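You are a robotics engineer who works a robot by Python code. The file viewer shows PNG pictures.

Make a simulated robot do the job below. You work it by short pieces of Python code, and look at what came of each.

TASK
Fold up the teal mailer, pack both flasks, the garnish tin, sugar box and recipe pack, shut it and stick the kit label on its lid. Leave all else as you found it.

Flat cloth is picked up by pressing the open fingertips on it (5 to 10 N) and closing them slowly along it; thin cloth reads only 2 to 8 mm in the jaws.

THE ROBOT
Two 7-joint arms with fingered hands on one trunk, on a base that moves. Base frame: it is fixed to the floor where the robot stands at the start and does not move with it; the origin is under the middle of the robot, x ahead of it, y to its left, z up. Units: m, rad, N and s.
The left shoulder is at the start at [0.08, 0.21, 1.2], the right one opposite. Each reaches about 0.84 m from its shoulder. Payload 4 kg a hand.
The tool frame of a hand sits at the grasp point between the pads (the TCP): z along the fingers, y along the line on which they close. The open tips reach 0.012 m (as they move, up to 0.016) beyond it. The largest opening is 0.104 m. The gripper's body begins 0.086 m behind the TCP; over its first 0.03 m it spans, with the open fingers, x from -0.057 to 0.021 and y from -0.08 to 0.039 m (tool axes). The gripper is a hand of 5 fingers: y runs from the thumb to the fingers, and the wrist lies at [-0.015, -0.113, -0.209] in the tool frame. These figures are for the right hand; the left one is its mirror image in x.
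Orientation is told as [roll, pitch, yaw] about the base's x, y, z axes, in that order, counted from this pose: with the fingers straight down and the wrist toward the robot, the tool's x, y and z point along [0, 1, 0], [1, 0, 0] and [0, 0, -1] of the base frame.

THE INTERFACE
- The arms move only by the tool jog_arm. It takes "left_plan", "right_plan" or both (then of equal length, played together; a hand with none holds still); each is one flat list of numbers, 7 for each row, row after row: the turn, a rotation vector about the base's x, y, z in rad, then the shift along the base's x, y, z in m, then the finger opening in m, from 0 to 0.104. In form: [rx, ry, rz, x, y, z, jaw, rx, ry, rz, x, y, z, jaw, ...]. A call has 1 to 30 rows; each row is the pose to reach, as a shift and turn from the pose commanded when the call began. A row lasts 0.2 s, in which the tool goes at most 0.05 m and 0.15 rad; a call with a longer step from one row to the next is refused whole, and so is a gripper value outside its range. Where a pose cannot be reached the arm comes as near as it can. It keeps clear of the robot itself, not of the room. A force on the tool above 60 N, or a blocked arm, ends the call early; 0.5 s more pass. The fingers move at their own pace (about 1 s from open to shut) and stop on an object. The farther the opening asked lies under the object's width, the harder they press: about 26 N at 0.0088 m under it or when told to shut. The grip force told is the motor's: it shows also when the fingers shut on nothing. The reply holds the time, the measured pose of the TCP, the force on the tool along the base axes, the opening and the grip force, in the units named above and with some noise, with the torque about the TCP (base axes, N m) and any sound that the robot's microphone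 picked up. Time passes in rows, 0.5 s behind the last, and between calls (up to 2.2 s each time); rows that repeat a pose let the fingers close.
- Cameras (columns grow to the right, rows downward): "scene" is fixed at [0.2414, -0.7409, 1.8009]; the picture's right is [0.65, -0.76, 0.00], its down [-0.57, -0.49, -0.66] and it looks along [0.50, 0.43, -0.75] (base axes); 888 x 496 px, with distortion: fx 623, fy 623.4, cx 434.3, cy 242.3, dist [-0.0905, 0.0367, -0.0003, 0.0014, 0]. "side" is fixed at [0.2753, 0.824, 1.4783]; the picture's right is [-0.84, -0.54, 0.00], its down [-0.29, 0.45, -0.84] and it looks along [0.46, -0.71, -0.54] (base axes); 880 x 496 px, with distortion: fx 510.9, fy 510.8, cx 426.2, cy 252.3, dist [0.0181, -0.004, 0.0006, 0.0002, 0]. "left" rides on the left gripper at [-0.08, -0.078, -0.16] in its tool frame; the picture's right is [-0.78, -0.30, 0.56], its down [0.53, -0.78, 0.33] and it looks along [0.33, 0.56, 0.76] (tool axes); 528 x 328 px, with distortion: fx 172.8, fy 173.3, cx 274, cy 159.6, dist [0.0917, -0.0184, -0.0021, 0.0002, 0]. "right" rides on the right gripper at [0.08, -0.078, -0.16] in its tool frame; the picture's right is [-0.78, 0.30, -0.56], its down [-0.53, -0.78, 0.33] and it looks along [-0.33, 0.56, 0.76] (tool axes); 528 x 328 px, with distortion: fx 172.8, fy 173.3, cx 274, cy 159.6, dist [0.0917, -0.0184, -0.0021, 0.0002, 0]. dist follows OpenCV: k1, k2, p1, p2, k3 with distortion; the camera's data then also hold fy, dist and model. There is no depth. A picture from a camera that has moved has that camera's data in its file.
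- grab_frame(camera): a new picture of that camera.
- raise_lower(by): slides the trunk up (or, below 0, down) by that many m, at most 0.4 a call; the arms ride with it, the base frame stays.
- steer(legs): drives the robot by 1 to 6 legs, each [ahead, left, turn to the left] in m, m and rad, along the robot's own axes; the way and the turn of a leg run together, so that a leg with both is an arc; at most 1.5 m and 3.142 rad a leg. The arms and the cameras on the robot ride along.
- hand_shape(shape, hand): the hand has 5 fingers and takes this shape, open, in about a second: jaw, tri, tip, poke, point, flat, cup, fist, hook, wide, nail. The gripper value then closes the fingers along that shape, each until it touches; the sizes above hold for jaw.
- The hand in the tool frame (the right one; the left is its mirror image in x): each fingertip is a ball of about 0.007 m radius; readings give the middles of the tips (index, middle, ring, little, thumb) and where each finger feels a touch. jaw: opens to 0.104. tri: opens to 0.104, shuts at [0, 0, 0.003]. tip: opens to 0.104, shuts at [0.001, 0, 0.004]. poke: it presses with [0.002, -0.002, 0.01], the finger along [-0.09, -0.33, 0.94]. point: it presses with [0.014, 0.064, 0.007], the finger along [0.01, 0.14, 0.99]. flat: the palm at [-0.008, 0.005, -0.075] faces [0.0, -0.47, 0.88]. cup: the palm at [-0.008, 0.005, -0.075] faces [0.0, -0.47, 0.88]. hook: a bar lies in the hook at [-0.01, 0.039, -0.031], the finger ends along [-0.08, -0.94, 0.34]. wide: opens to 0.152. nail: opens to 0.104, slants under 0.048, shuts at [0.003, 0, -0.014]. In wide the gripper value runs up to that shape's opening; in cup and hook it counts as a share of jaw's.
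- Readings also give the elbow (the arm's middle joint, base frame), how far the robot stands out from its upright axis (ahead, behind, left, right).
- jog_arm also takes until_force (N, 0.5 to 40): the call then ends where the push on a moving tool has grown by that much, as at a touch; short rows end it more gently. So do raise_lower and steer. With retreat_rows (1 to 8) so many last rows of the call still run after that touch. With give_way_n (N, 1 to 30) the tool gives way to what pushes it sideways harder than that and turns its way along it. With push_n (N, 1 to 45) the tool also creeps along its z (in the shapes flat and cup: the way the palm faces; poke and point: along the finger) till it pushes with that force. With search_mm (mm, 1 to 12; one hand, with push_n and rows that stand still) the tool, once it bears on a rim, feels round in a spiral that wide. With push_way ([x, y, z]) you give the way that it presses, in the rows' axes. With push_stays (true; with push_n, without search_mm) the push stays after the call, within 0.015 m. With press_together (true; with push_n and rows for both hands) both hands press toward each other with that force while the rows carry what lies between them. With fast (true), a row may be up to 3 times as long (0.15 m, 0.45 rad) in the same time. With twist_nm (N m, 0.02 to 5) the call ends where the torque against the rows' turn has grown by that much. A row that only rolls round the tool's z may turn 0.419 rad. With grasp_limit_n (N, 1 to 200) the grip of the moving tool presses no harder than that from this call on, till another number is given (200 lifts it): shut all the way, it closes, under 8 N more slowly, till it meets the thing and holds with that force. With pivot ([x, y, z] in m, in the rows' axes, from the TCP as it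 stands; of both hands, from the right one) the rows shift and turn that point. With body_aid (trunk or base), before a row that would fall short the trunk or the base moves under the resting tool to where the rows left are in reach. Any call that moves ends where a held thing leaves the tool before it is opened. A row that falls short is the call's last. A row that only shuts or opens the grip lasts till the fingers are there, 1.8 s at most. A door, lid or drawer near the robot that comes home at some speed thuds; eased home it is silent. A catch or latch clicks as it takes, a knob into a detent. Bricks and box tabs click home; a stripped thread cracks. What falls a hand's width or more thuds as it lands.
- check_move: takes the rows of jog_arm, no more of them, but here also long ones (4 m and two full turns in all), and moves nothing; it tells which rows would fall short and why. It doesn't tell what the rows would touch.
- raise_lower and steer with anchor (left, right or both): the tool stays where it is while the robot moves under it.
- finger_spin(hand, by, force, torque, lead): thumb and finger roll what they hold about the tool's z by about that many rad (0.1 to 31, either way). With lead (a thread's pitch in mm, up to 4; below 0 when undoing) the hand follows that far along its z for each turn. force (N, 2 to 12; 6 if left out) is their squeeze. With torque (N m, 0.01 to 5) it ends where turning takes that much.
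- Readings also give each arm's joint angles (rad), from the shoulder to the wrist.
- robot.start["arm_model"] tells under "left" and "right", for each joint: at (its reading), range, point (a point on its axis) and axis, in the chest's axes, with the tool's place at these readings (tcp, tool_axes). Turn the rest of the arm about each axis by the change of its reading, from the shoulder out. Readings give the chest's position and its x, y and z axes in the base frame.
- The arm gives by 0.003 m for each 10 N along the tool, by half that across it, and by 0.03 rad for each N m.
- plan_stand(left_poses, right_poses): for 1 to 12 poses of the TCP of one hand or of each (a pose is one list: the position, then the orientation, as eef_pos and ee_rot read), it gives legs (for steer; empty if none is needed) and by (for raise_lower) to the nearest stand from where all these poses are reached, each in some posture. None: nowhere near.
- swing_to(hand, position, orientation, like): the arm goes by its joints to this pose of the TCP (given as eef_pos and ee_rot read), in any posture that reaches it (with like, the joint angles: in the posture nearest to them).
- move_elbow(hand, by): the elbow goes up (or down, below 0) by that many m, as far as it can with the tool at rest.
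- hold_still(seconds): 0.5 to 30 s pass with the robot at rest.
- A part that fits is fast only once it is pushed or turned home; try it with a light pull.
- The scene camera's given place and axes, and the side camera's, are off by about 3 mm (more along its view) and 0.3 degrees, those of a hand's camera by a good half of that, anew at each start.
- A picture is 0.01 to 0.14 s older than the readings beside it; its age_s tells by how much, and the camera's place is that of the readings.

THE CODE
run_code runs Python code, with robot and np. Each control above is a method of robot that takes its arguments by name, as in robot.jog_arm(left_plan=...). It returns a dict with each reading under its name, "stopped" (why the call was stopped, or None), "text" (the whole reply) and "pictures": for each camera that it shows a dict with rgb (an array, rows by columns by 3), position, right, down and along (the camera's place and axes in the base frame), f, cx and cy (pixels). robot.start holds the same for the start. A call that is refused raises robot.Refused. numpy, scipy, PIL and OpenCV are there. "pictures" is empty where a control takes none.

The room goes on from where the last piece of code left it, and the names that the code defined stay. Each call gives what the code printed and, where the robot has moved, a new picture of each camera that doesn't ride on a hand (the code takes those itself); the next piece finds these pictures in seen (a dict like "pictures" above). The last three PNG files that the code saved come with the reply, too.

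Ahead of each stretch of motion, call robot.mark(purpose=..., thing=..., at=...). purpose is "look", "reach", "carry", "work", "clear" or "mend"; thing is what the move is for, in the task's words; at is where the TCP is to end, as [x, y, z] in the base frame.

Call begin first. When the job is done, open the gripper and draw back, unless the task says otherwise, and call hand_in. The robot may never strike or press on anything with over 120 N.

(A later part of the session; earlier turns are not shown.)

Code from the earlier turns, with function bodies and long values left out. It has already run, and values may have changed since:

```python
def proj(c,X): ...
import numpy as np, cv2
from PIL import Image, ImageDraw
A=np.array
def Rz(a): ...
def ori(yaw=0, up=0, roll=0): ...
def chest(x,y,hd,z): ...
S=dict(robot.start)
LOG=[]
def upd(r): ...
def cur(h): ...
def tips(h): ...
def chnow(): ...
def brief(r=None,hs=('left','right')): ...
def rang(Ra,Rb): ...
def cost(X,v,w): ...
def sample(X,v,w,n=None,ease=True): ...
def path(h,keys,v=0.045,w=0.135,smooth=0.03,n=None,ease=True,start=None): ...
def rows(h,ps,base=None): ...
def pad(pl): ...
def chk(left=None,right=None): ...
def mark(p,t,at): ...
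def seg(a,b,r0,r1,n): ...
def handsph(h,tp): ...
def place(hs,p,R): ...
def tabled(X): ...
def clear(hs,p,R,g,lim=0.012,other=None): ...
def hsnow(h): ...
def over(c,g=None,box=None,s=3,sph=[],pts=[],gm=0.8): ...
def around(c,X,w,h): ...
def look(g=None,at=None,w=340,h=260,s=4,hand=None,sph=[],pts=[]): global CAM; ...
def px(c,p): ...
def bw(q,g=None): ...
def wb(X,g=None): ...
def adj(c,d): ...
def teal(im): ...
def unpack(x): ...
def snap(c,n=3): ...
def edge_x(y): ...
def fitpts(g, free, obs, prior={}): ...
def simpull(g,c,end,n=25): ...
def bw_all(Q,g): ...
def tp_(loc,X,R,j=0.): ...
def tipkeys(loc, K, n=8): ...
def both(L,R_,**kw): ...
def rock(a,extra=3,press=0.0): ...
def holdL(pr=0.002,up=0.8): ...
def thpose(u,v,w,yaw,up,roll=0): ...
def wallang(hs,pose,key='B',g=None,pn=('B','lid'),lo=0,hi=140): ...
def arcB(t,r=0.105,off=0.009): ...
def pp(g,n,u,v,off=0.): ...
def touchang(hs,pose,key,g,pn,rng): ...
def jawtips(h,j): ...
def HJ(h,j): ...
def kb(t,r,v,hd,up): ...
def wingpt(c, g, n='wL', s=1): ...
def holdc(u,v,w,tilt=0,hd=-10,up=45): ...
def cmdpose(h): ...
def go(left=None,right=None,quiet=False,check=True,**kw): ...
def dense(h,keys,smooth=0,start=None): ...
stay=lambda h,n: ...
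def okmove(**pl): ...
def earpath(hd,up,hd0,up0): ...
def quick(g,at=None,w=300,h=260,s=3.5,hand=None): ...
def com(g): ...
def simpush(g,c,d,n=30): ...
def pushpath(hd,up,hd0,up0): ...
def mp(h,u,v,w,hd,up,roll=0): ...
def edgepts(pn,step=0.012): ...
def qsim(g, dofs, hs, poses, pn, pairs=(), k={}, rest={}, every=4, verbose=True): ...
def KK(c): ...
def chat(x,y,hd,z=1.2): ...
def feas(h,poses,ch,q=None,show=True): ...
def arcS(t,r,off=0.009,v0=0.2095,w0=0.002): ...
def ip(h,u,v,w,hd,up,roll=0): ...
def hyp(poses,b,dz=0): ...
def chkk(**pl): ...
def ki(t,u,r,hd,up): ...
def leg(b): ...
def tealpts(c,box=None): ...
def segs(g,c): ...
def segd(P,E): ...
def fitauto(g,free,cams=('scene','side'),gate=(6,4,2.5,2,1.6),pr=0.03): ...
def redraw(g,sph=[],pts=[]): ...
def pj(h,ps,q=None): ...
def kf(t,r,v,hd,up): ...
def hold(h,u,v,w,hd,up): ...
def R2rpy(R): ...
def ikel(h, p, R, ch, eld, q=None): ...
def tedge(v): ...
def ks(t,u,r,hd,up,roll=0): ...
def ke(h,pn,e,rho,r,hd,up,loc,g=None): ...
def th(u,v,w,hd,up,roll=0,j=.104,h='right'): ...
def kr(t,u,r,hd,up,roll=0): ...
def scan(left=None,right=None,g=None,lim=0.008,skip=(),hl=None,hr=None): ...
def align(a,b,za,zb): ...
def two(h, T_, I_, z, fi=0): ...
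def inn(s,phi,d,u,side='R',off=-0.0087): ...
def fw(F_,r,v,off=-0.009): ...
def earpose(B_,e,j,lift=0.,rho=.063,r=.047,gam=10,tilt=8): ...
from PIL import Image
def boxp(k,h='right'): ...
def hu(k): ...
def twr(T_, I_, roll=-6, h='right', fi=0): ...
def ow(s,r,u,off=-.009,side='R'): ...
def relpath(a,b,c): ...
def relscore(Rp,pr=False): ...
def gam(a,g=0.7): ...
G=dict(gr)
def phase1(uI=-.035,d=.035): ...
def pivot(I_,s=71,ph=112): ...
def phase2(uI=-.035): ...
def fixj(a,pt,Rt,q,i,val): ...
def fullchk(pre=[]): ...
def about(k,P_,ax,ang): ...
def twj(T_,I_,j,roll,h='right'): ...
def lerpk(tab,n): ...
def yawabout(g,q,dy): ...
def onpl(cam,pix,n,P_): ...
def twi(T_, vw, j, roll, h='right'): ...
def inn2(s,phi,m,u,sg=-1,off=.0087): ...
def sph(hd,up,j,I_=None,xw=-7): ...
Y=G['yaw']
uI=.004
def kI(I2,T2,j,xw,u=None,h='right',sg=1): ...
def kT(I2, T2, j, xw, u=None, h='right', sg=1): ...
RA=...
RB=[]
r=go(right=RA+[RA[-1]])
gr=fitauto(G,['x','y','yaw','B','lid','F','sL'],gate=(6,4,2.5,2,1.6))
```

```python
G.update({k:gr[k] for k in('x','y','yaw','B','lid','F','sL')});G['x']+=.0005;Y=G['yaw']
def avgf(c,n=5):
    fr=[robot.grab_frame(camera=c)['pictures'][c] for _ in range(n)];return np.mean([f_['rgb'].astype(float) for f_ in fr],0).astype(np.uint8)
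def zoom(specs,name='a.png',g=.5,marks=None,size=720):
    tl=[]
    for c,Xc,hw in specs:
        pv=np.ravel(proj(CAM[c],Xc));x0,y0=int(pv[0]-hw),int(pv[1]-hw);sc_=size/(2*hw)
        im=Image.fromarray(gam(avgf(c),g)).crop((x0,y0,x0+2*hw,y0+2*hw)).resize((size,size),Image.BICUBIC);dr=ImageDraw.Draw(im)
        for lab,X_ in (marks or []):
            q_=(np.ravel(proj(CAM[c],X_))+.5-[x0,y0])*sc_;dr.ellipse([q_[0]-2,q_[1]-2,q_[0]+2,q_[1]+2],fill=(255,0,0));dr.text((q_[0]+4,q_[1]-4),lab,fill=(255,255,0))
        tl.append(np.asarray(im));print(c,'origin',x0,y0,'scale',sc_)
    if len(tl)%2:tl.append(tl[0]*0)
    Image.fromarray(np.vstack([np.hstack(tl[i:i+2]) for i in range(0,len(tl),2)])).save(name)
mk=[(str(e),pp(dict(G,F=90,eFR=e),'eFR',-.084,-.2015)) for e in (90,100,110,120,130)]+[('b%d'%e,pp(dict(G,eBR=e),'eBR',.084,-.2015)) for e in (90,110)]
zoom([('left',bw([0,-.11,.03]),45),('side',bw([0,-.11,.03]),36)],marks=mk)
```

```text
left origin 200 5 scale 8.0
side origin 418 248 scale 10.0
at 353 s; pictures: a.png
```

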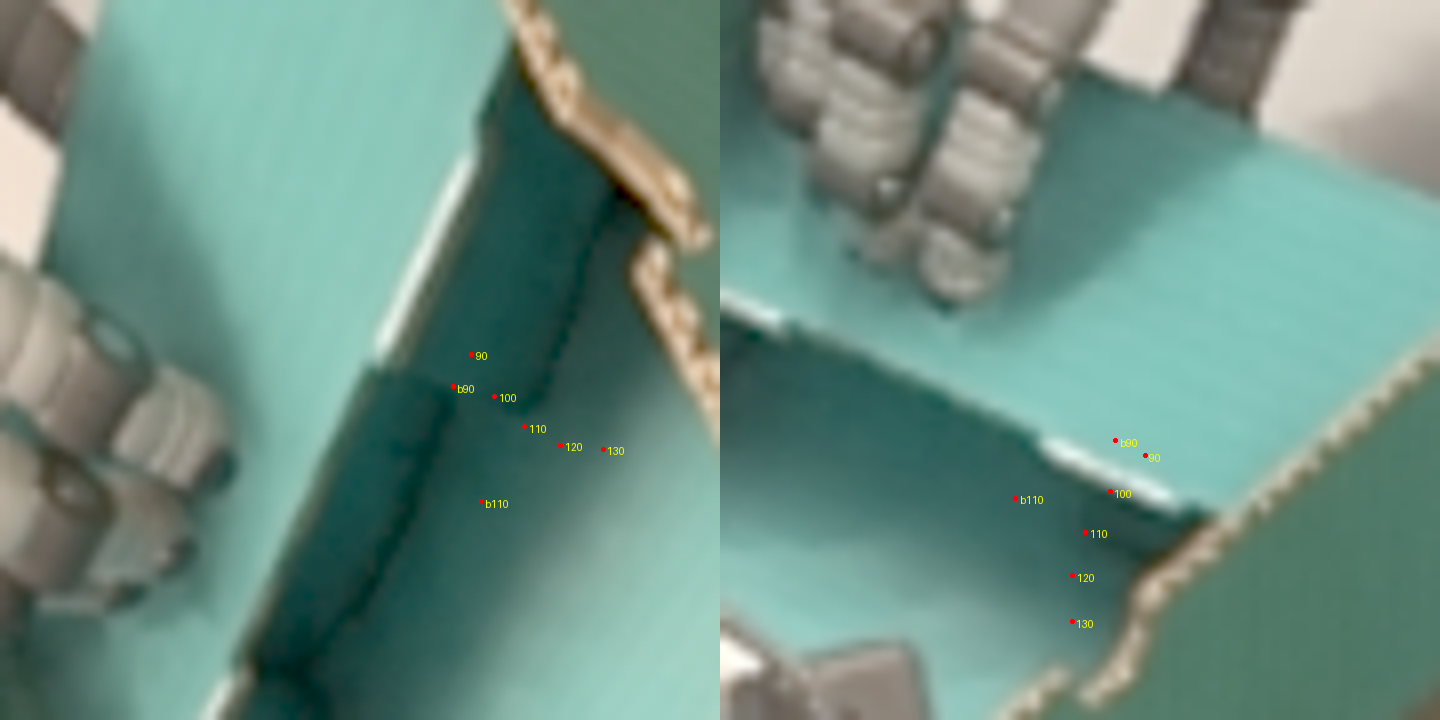

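```python
Ru=[kI(*x) for x in (((-.0745,.070),(-.135,.041),.053,-4),((-.0755,.077),(-.134,.043),.053,-4),((-.075,.080),(-.132,.044),.053,-4),((-.073,.080),(-.130,.044),.053,-4),((-.072,.0795),(-.129,.044),.053,-4))]
print([boxp(k)[4] for k in Ru],[round(float(rang(x[1],y[1])),3) for x,y in zip([cmdpose('right')]+Ru,Ru)])
mark('mend','teal mailer, right inner panel',Ru[-1][0])
r=go(right=Ru+[Ru[-1]]*2)
print(np.round([wb(t) for t in tips('right')],3))
CAM['left']=snap('left');CAM['side']=snap('side');CAM['right']=snap('right')
mk=[(str(e),pp(dict(G,F=87,eFR=e),'eFR',-.084,-.2015)) for e in (90,100,110,120)]
zoom([('left',bw([0,-.11,.03]),45),('right',bw([-.07,-.12,.06]),45)],marks=mk)
```

```text
[[0.008, -0.136, 0.041], [0.008, -0.134, 0.043], [0.008, -0.133, 0.044], [0.008, -0.131, 0.044], [0.008, -0.13, 0.043]] [0.067, 0.08, 0.038, 0.0, 0.006]
t 354.7 stopped: None
  left [0.687, 0.354, 0.9293] [0.412, 0.144, -1.49] F [1.8, 2.5, 13.0] T [-0.08, -0.03, 0.09] op 0.0001 g 26.2
  right [0.6581, 0.1441, 0.9437] [-0.072, -0.567, 1.441] F [-2.0, -9.5, 5.5] T [-0.31, 0.05, -0.01] op 0.0544 g 5.4
  > left_mean force: [2.89, 2.48, 13.03]
  > left_still pressing with: 14
  > left_touch: [[-0.0066, 0.0002, 0.0051], [0.0099, -0.0021, 0.0043], [0.0259, -0.0064, -0.0013], -, [-0.0004, -0.0045, 0.0025]]
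  > right_mean force: [-2.19, -9.2, 5.26]
  > right_touch: [[0.0058, 0.0286, 0.0077], -, -, -, [0.0, -0.0336, 0.0053]]
  > right joints allow a turn about the tool's z of: [4.189, -1.571]
[[ 0.005 -0.077  0.075]
 [ 0.021 -0.08   0.078]
 [ 0.038 -0.086  0.079]
 [ 0.052 -0.092  0.091]
 [ 0.008 -0.139  0.039]]
left origin 199 5 scale 8.0
right origin 153 116 scale 8.0
at 355 s; pictures: scene, side, a.png
```

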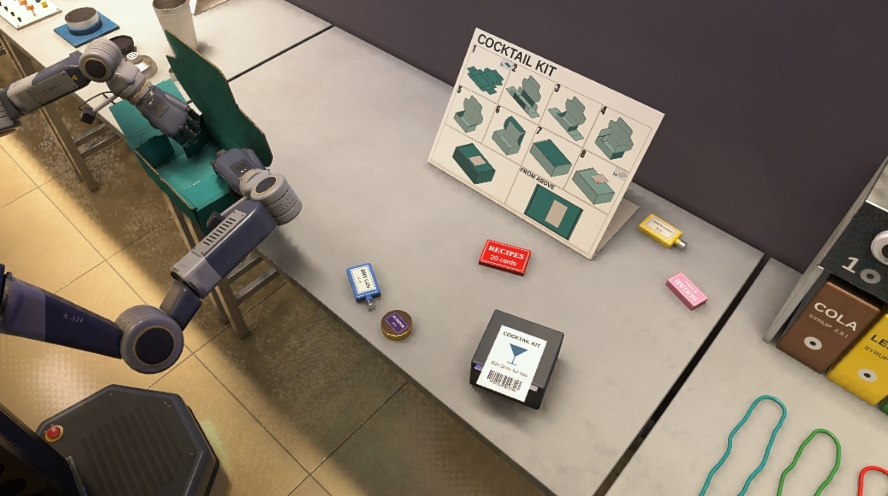

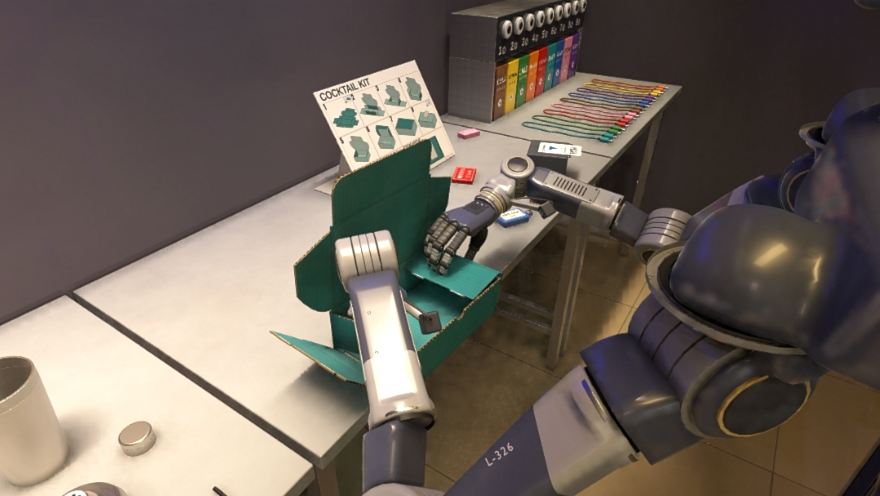

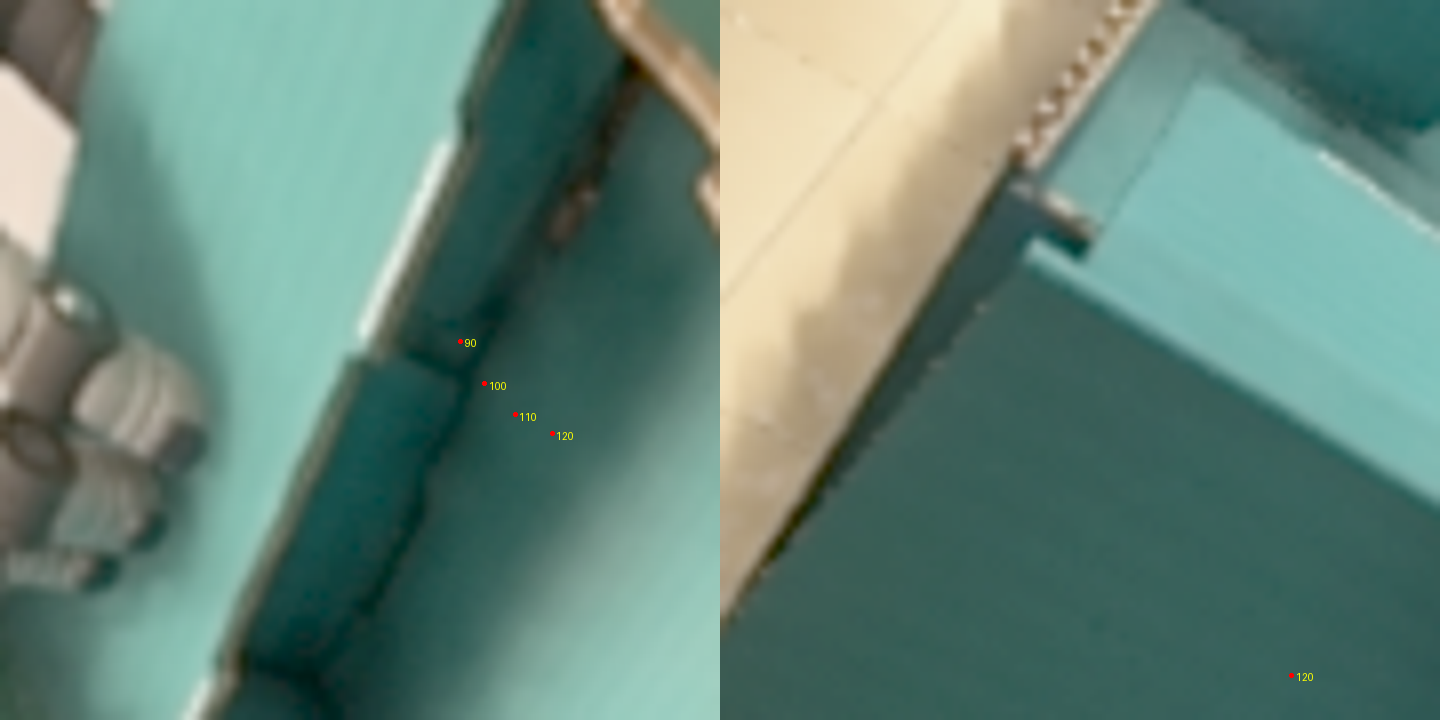

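```python
Rd=[kT(*x) for x in (((-.074,.075),(-.133,.042),.053,-4),((-.074,.069),(-.135,.040),.053,-3),((-.074,.063),(-.1355,.039),.053,-3))]
RB=[]
for j in np.arange(.049,.006,-.004):
    D=np.linalg.norm(jawtips('right',j)[0]-jawtips('right',j)[4]);T2=A([-.1355,.039])
    phs=np.arange(115,186,.25);m=np.interp(phs,[115,150,180],[.056,.053,.050]);P2=A([inn2(90,p_,m_,0)[1:] for p_,m_ in zip(phs,m)]);i=np.argmin(abs(np.linalg.norm(P2-T2,axis=1)-D))
    RB.append(kT(P2[i],T2,float(j),-2))
print([round(float(rang(x[1],y[1])),3) for x,y in zip([cmdpose('right')]+Rd+RB,Rd+RB)])
mark('work','teal mailer, right inner panel',RB[-1][0])
r=go(right=Rd,quiet=True);print(S['right_contact_force'],np.round([wb(t) for t in tips('right')],3).tolist())
if S['right_contact_force'][2]<11:
    r=go(right=RB+[RB[-1]]*3,grasp_limit_n=10)
    print(np.round([wb(t) for t in tips('right')],3),S['right_fingertips'],[l for l in r['text'].split('\n') if 'sound' in l or 'heard' in l or 'click' in l])
    G.update(sR=90,iR=175,F=84)
    look(G,at=bw([0,-.06,.06]),w=260,h=200,s=5)
```

```text
[0.044, 0.071, 0.072, 0.04, 0.056, 0.056, 0.053, 0.051, 0.05, 0.047, 0.044, 0.041, 0.041, 0.037]
[-1.3, -6.7, 7.6] [[0.005, -0.073, 0.068], [0.022, -0.073, 0.068], [0.038, -0.08, 0.071], [0.053, -0.083, 0.083], [0.009, -0.138, 0.042]]
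t 359.1 stopped: stopped in row 14 (right hand): the held thing left the tool; the commanded pose is now the measured one
  left [0.6862, 0.3549, 0.9282] [0.411, 0.143, -1.493] F [1.3, 1.4, 14.5] T [-0.03, -0.03, 0.06] op 0.0001 g 26.4
  right [0.6547, 0.1344, 0.9223] [-0.041, 0.108, 1.4] F [0.8, 1.1, 0.2] T [-0.02, -0.01, 0.03] op 0.0301 g 7.5
  > left_mean force: [0.95, 1.38, 14.32]
  > left_still pressing with: 14
  > left_touch: [[-0.0072, 0.0005, 0.0051], [0.01, -0.0034, 0.0051], [0.0265, -0.0065, -0.0011], -, [0.0005, -0.0044, 0.002]]
  > right_mean force: [1.61, 4.1, 2.71]
  > right_touch: [[0.0055, 0.0163, 0.0057], [-0.0122, 0.017, 0.0061], -, -, [0.001, -0.0118, 0.002]]
  > right joints allow a turn about the tool's z of: [2.443, -1.047]
  > stopped in row 14 (right hand): the held thing left the tool; the commanded pose is now the measured one
[[ 0.003 -0.096  0.035]
 [ 0.02  -0.097  0.035]
 [ 0.037 -0.098  0.04 ]
 [ 0.051 -0.102  0.053]
 [ 0.005 -0.137  0.041]] [[0.0059, 0.0214, 0.0036], [-0.0108, 0.022, 0.0042], [-0.0284, 0.0218, -0.0004], [-0.0428, 0.0178, -0.0124], [0.0003, -0.0191, 0.0021]] []
at 359 s; pictures: scene, side, a.png, b.png, c.png
```

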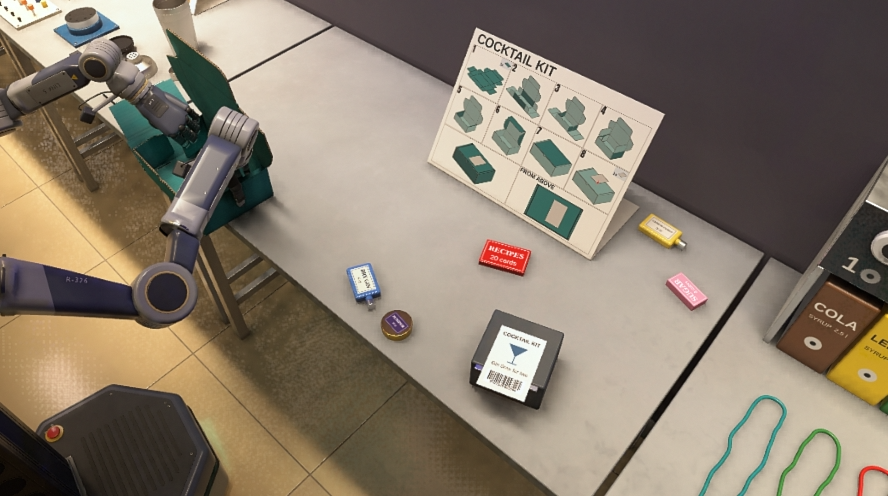

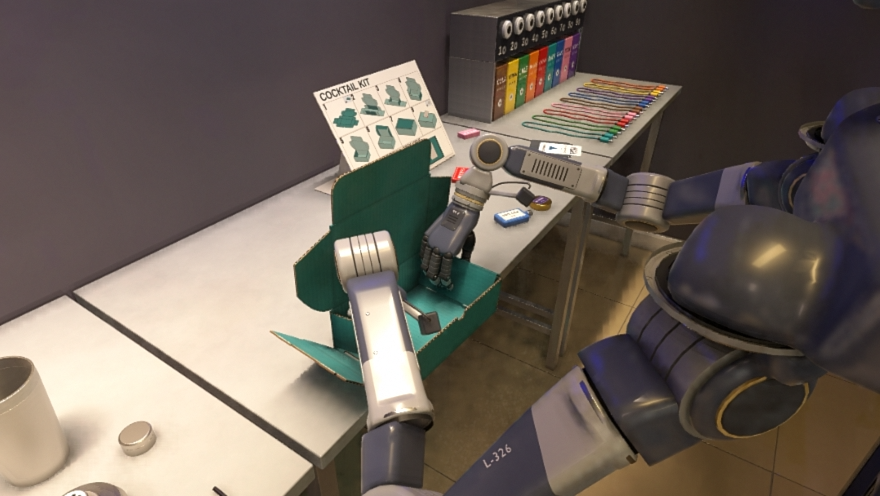

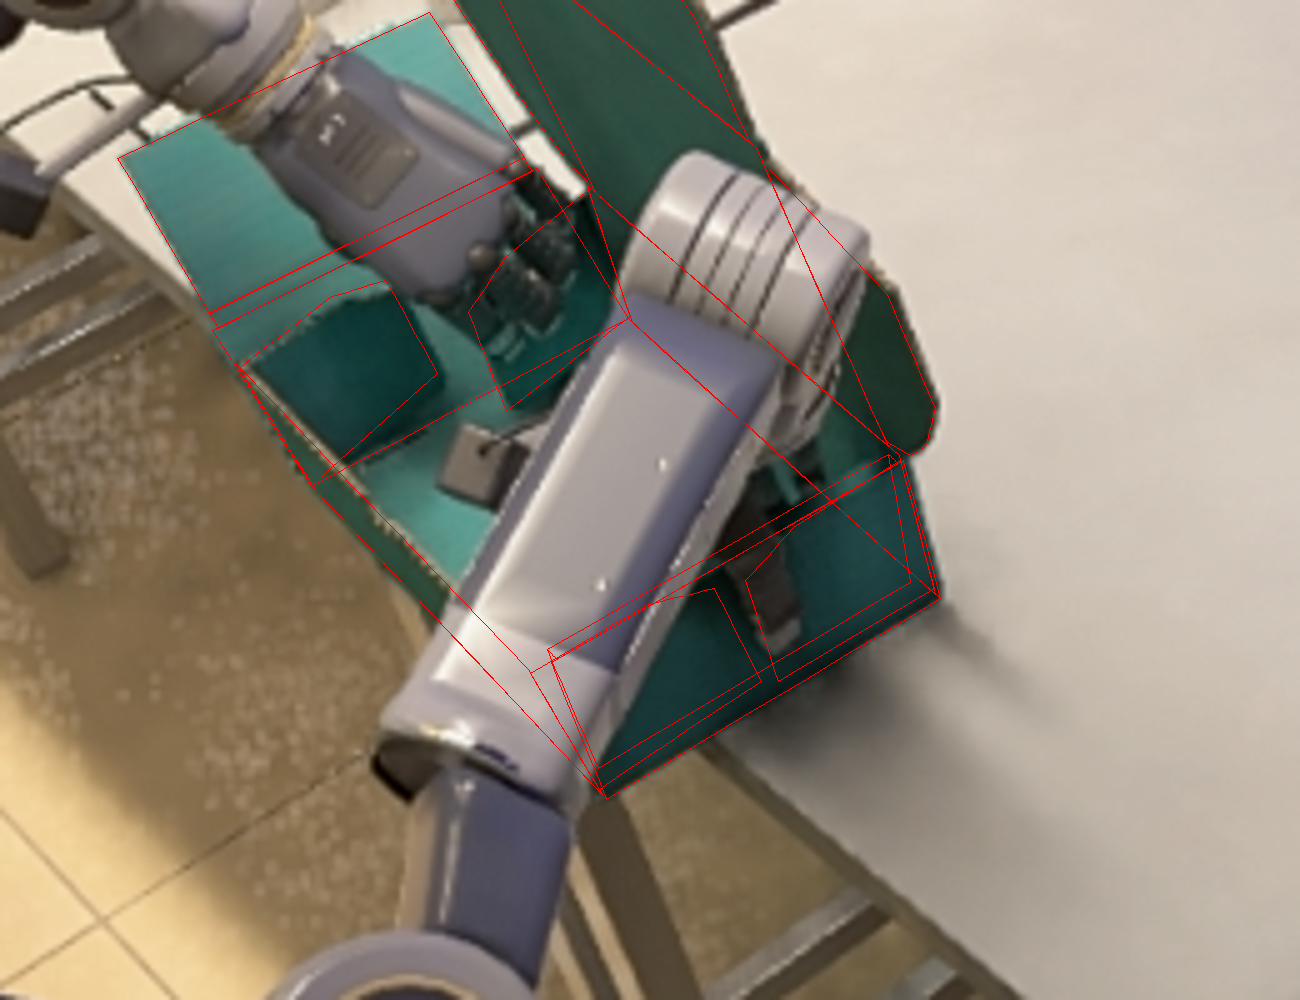

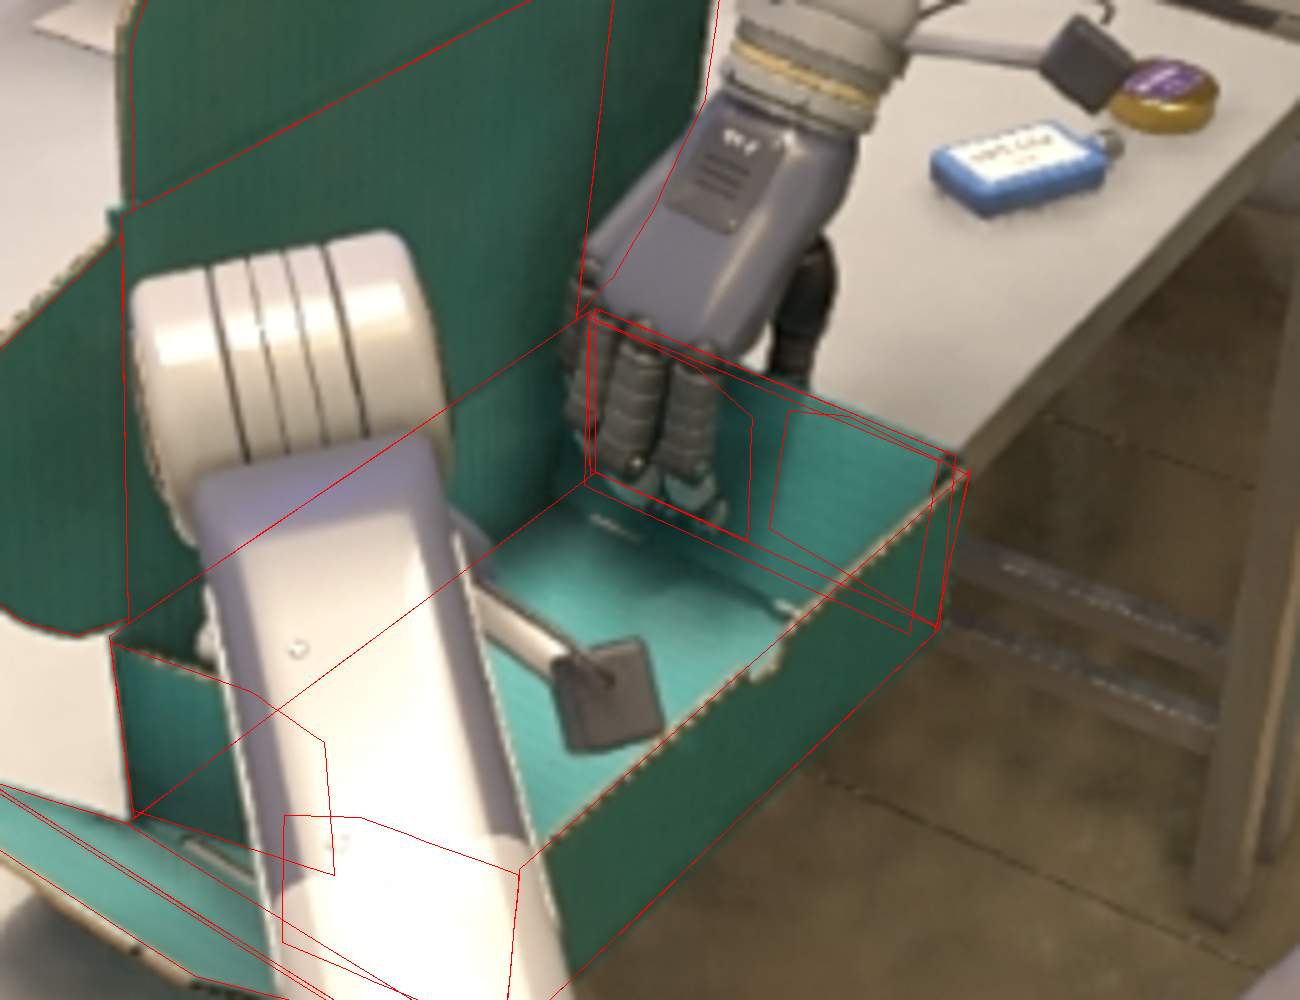

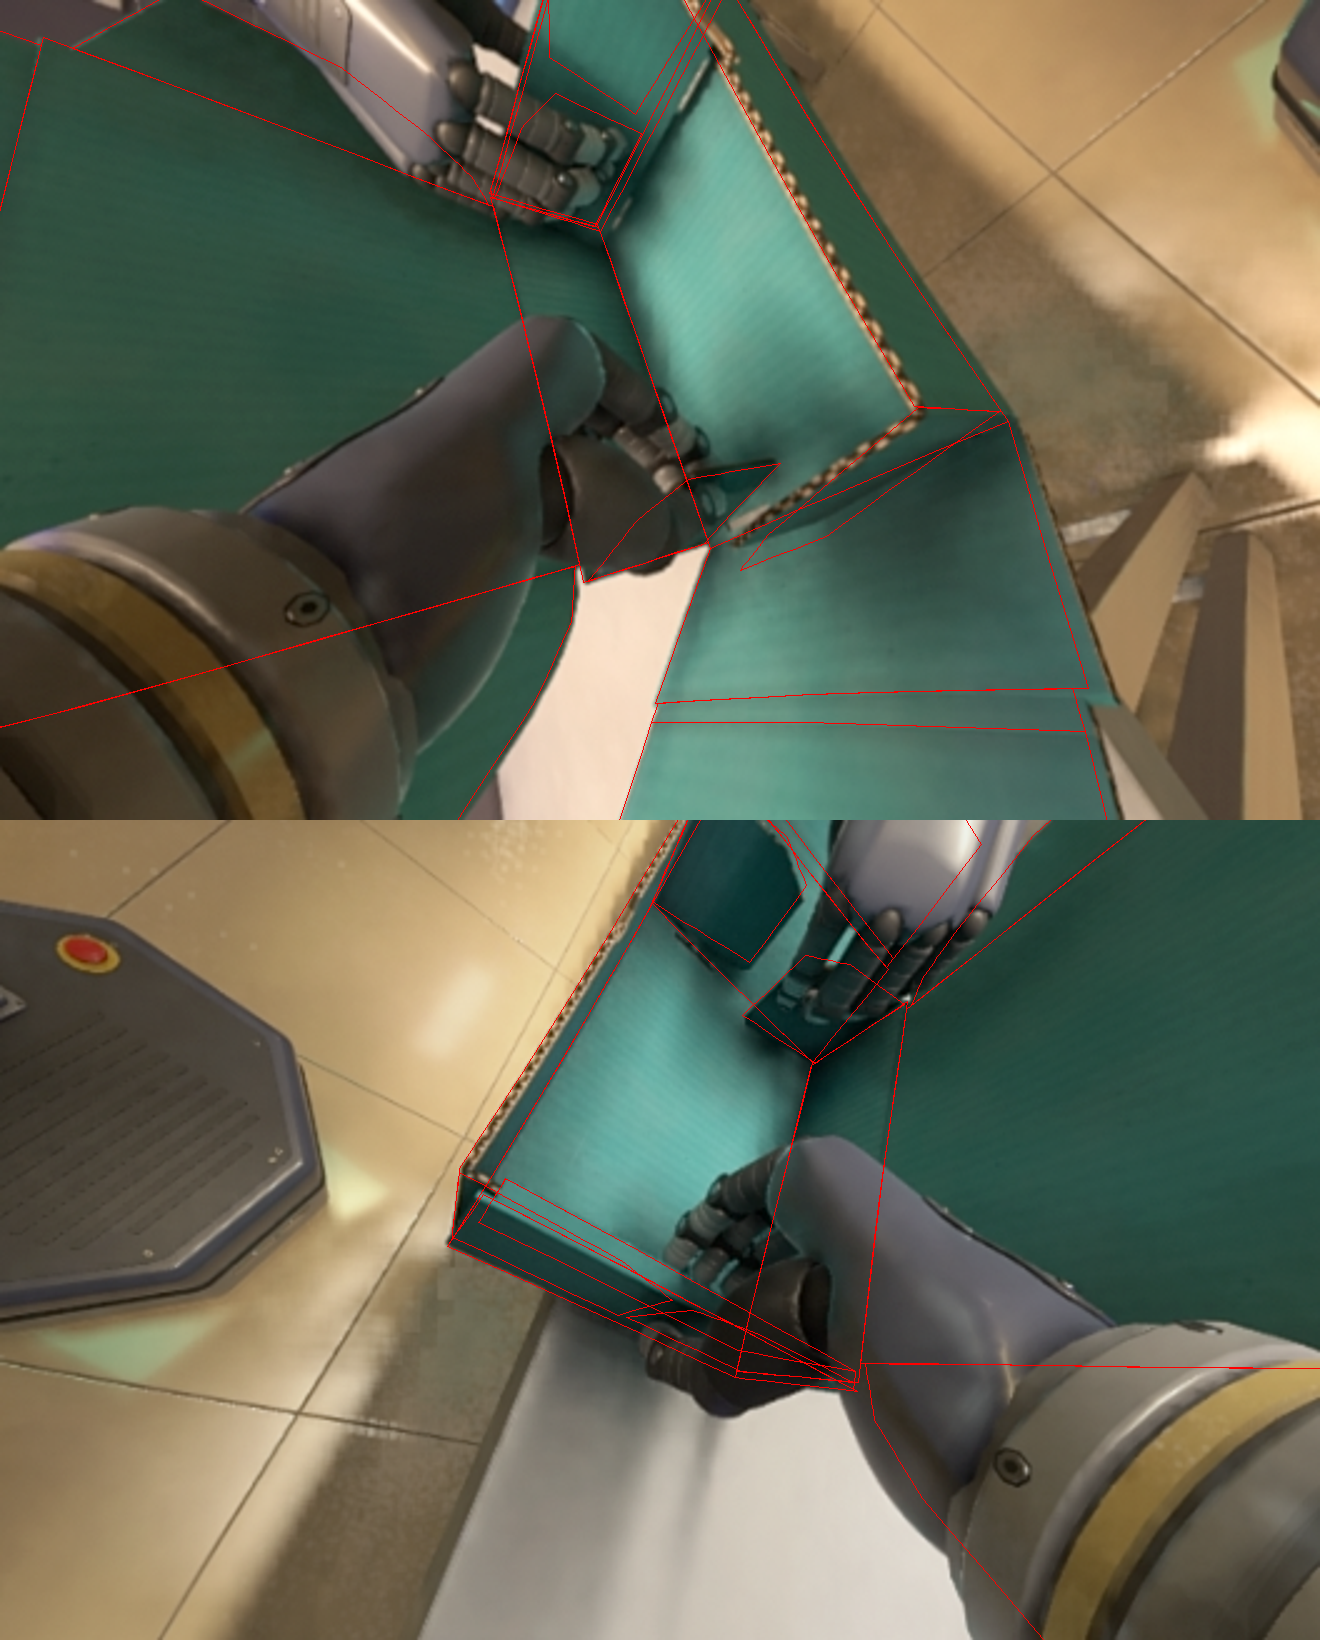

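```python
def sounds(r): return [l for l in r['text'].split('\n') if any(w in l.lower() for w in ('sound','heard','click','thud','crack','microphone'))]
p_,R__=cur('right');q_=wb(p_);print(q_)
tg=bw([q_[0],-.1245,.039]);Rt_=ori(Y+89,-2)
Rq=[(k[0],k[1],0.) for k in path('right',[(tg,Rt_,0.)],n=2)]
print([round(float(rang(x[1],y[1])),3) for x,y in zip([cur('right')]+Rq,Rq)])
r=go(right=Rq+[Rq[-1]]*5,grasp_limit_n=200);print(sounds(r))
print(np.round([wb(t) for t in tips('right')],3),S['right_fingertips'])
G.update(iR=180)
look(G,at=bw([0,-.06,.06]),w=260,h=200,s=5)
```

```text
[ 0.0069 -0.1174  0.041 ]
[0.051, 0.051]
t 361.0 stopped: None
  left [0.6864, 0.3552, 0.9281] [0.413, 0.143, -1.494] F [1.6, 1.5, 13.8] T [-0.04, 0.0, 0.04] op 0.0001 g 25.8
  right [0.6549, 0.1265, 0.9205] [0.0, 0.03, 1.464] F [-0.6, 2.5, 2.1] T [0.02, 0.02, 0.07] op 0.0127 g 22.5
  > left_mean force: [1.8, 1.52, 14.35]
  > left_still pressing with: 14
  > left_touch: [[-0.0065, 0.0, 0.0046], [0.0104, -0.0039, 0.0045], [0.0265, -0.0057, -0.0004], -, [-0.0008, -0.0041, 0.0018]]
  > right_mean force: [-0.17, 1.56, 1.2]
  > right_touch: [[0.0055, 0.0091, 0.0051], [-0.011, 0.0087, 0.0053], -, [-0.0423, 0.0074, -0.0113], [0.0006, -0.0051, 0.0011]]
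  > right joints allow a turn about the tool's z of: [2.618, -0.873]
[]
[[ 0.002 -0.112  0.036]
 [ 0.018 -0.111  0.034]
 [ 0.036 -0.111  0.039]
 [ 0.051 -0.113  0.051]
 [ 0.007 -0.136  0.038]] [[0.0061, 0.0133, 0.0033], [-0.0103, 0.0144, 0.0044], [-0.0275, 0.0146, -0.0003], [-0.0429, 0.0123, -0.0119], [0.0008, -0.011, 0.0018]]
at 362 s; pictures: scene, side, a.png, b.png, c.png
```

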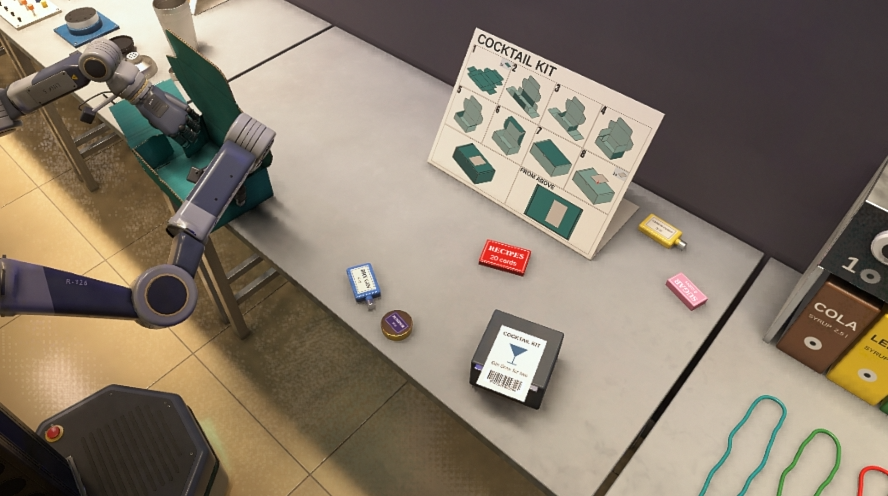

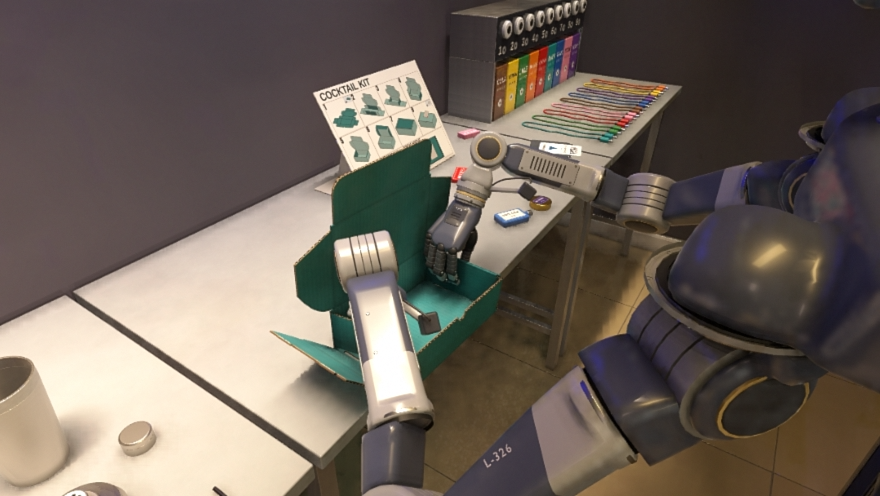

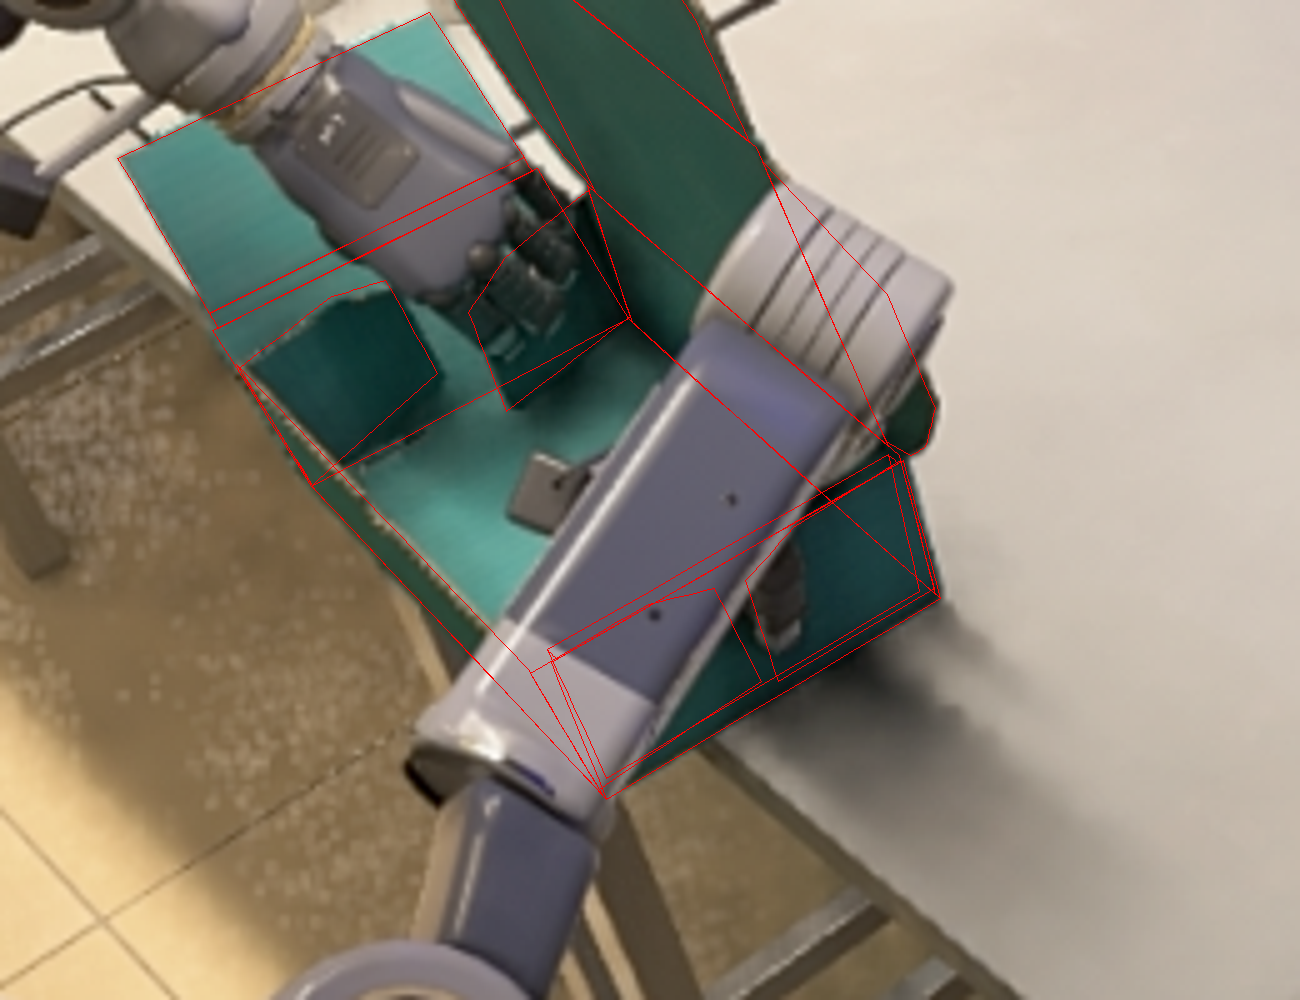

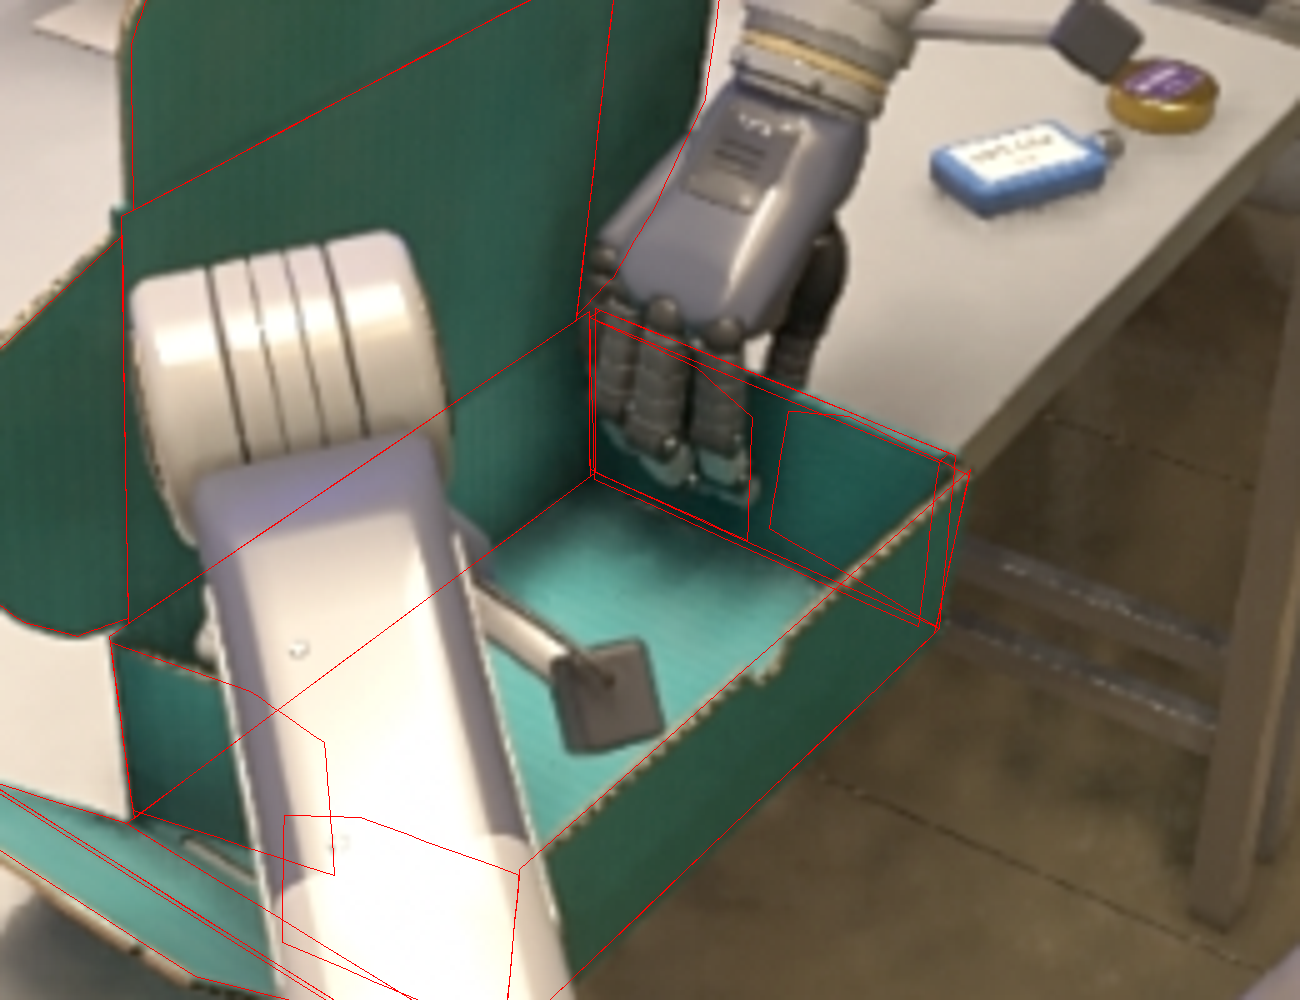

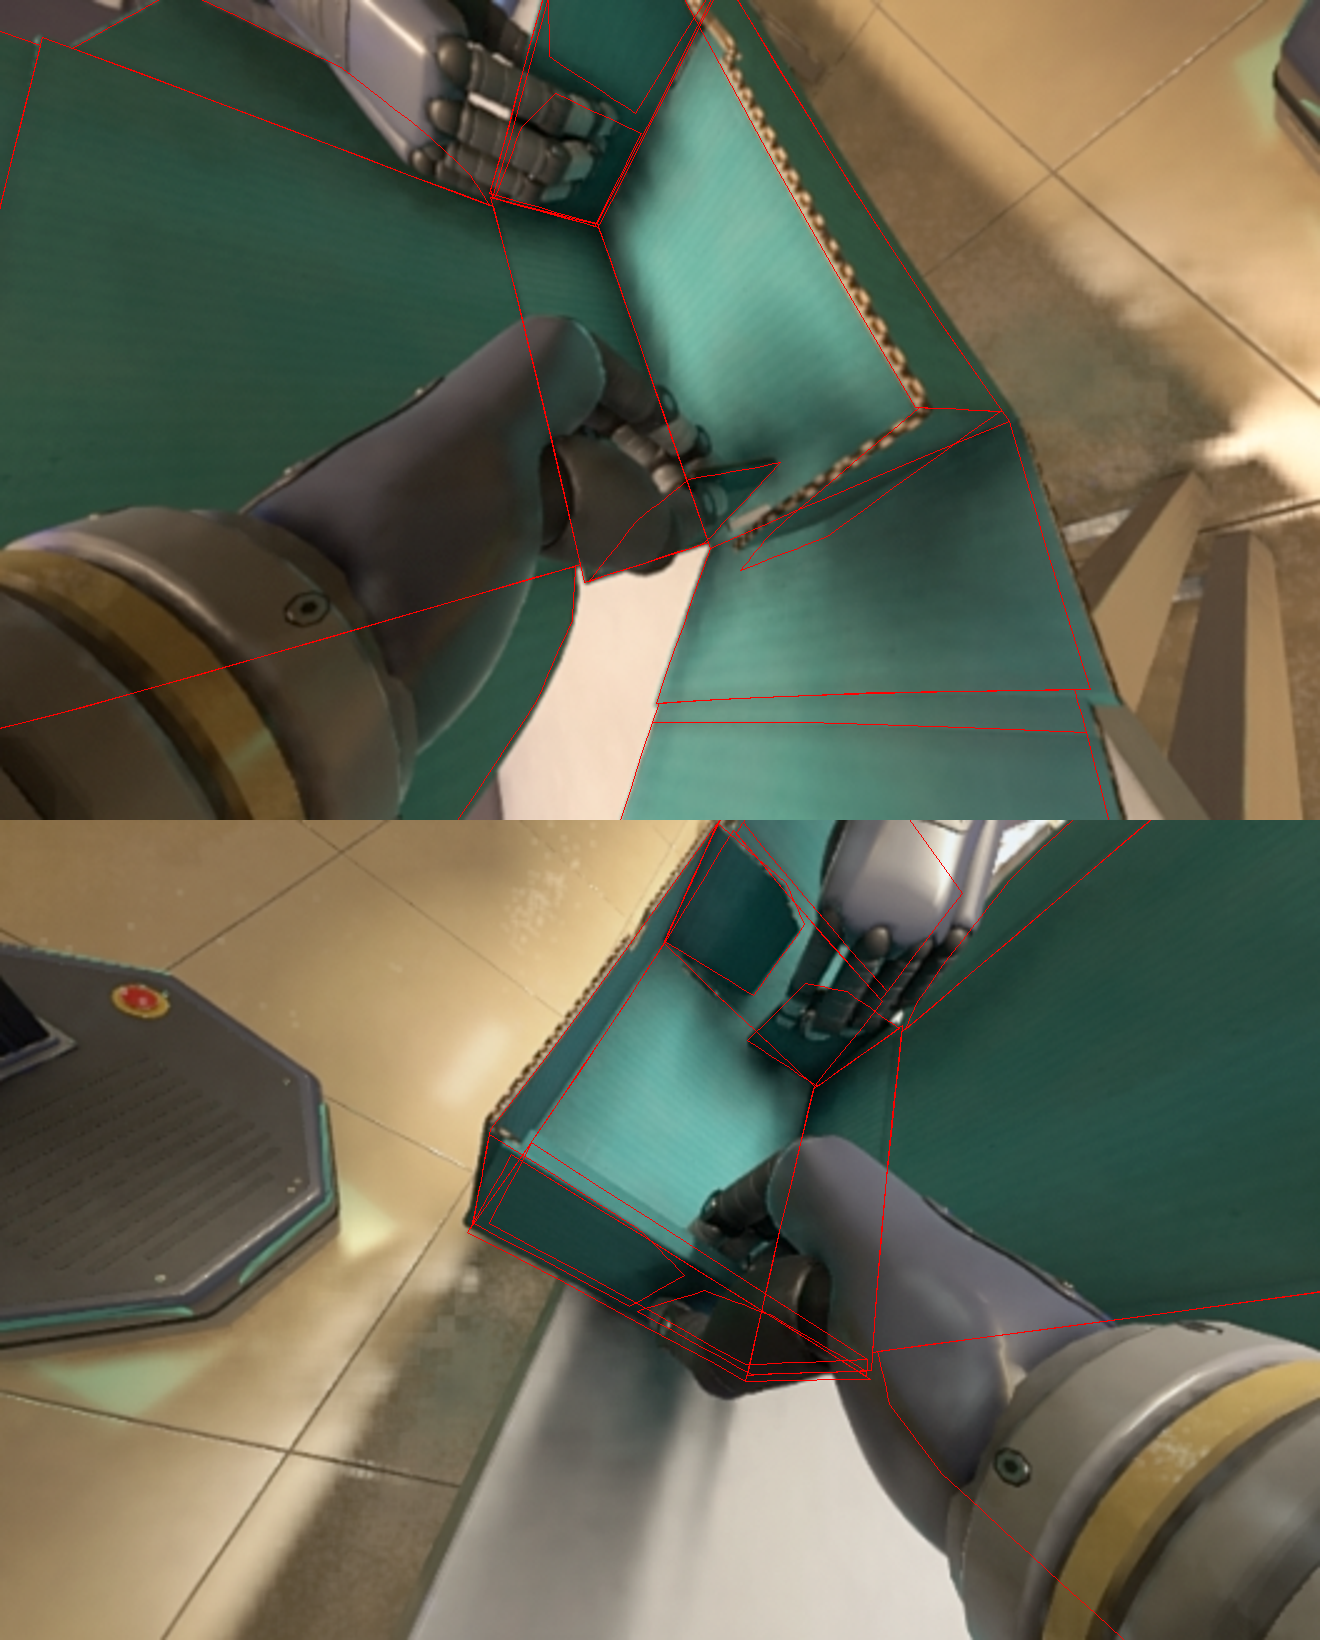

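```python
print([l[:60] for l in r['text'].split('\n')]);print([k for k in r.keys() if not k.startswith(('left','right'))])
print(type(LOG),len(LOG),str(LOG[-1])[:200])
zoom([('left',bw([0,-.12,.01]),45),('side',bw([0,-.11,.02]),36)],g=.45)
```

```text
['time_s: 361.0', 'left_eef_pos: [0.6864, 0.3552, 0.9281]', 'left_ee_rot: [0.413, 0.143, -1.494]', 'left_contact_force: [1.6, 1.5, 13.8]', 'left_mean force: [1.8, 1.52, 14.35]', 'left_still pressing with: 14', 'left_wrist_torque: [-0.04, 0.0, 0.04]', 'left_opening: 0.0001', 'left_grasp_force: 25.8', 'left_shape: jaw', 'left_fingertips: [[-0.0064, 0.0037, 0.0038], [0.0116, 0.003,', 'left_touch: [[-0.0065, 0.0, 0.0046], [0.0104, -0.0039, 0.004', 'left_joint angles: [0.935, 0.981, -1.218, 1.677, -2.056, 1.3', 'left_elbow: [0.4162, 0.6329, 1.0292]', 'right_eef_pos: [0.6549, 0.1265, 0.9205]', 'right_ee_rot: [0.0, 0.03, 1.464]', 'right_contact_force: [-0.6, 2.5, 2.1]', 'right_mean force: [-0.17, 1.56, 1.2]', 'right_wrist_torque: [0.02, 0.02, 0.07]', 'right_opening: 0.0127', 'right_grasp_force: 22.5', 'right_shape: jaw', 'right_fingertips: [[0.0061, 0.0133, 0.0033], [-0.0103, 0.014', 'right_touch: [[0.0055, 0.0091, 0.0051], [-0.011, 0.0087, 0.0', 'right_joint angles: [0.241, 1.114, -0.935, 1.005, 1.386, -1.', 'right_elbow: [0.3839, -0.0842, 1.0559]', "right joints allow a turn about the tool's z of: [2.618, -0.", 'trunk travel left (down, up): [-0.575, 0.265]', 'robot x, y, heading: [0.1222, 0.2703, -0.217]', 'stands out: [0.628, 0.27, 0.496, 0.365]', 'chest position: [0.1221, 0.268, 1.2005]', 'chest axes: [[0.9773, -0.2121, -0.0015], [0.2121, 0.9773, -0']
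['stopped', 'text', 'time_s', 'trunk travel left (down, up)', 'robot x, y, heading', 'stands out', 'chest position', 'chest axes', 'pictures']
<class 'list'> 101 time_s: 361.0
left_eef_pos: [0.6864, 0.3552, 0.9281]
left_ee_rot: [0.413, 0.143, -1.494]
left_contact_force: [1.6, 1.5, 13.8]
left_mean force: [1.8, 1.52, 14.35]
left_still pressing with: 14
left_wris
left origin 209 6 scale 8.0
side origin 418 253 scale 10.0
at 362 s; pictures: a.png
```

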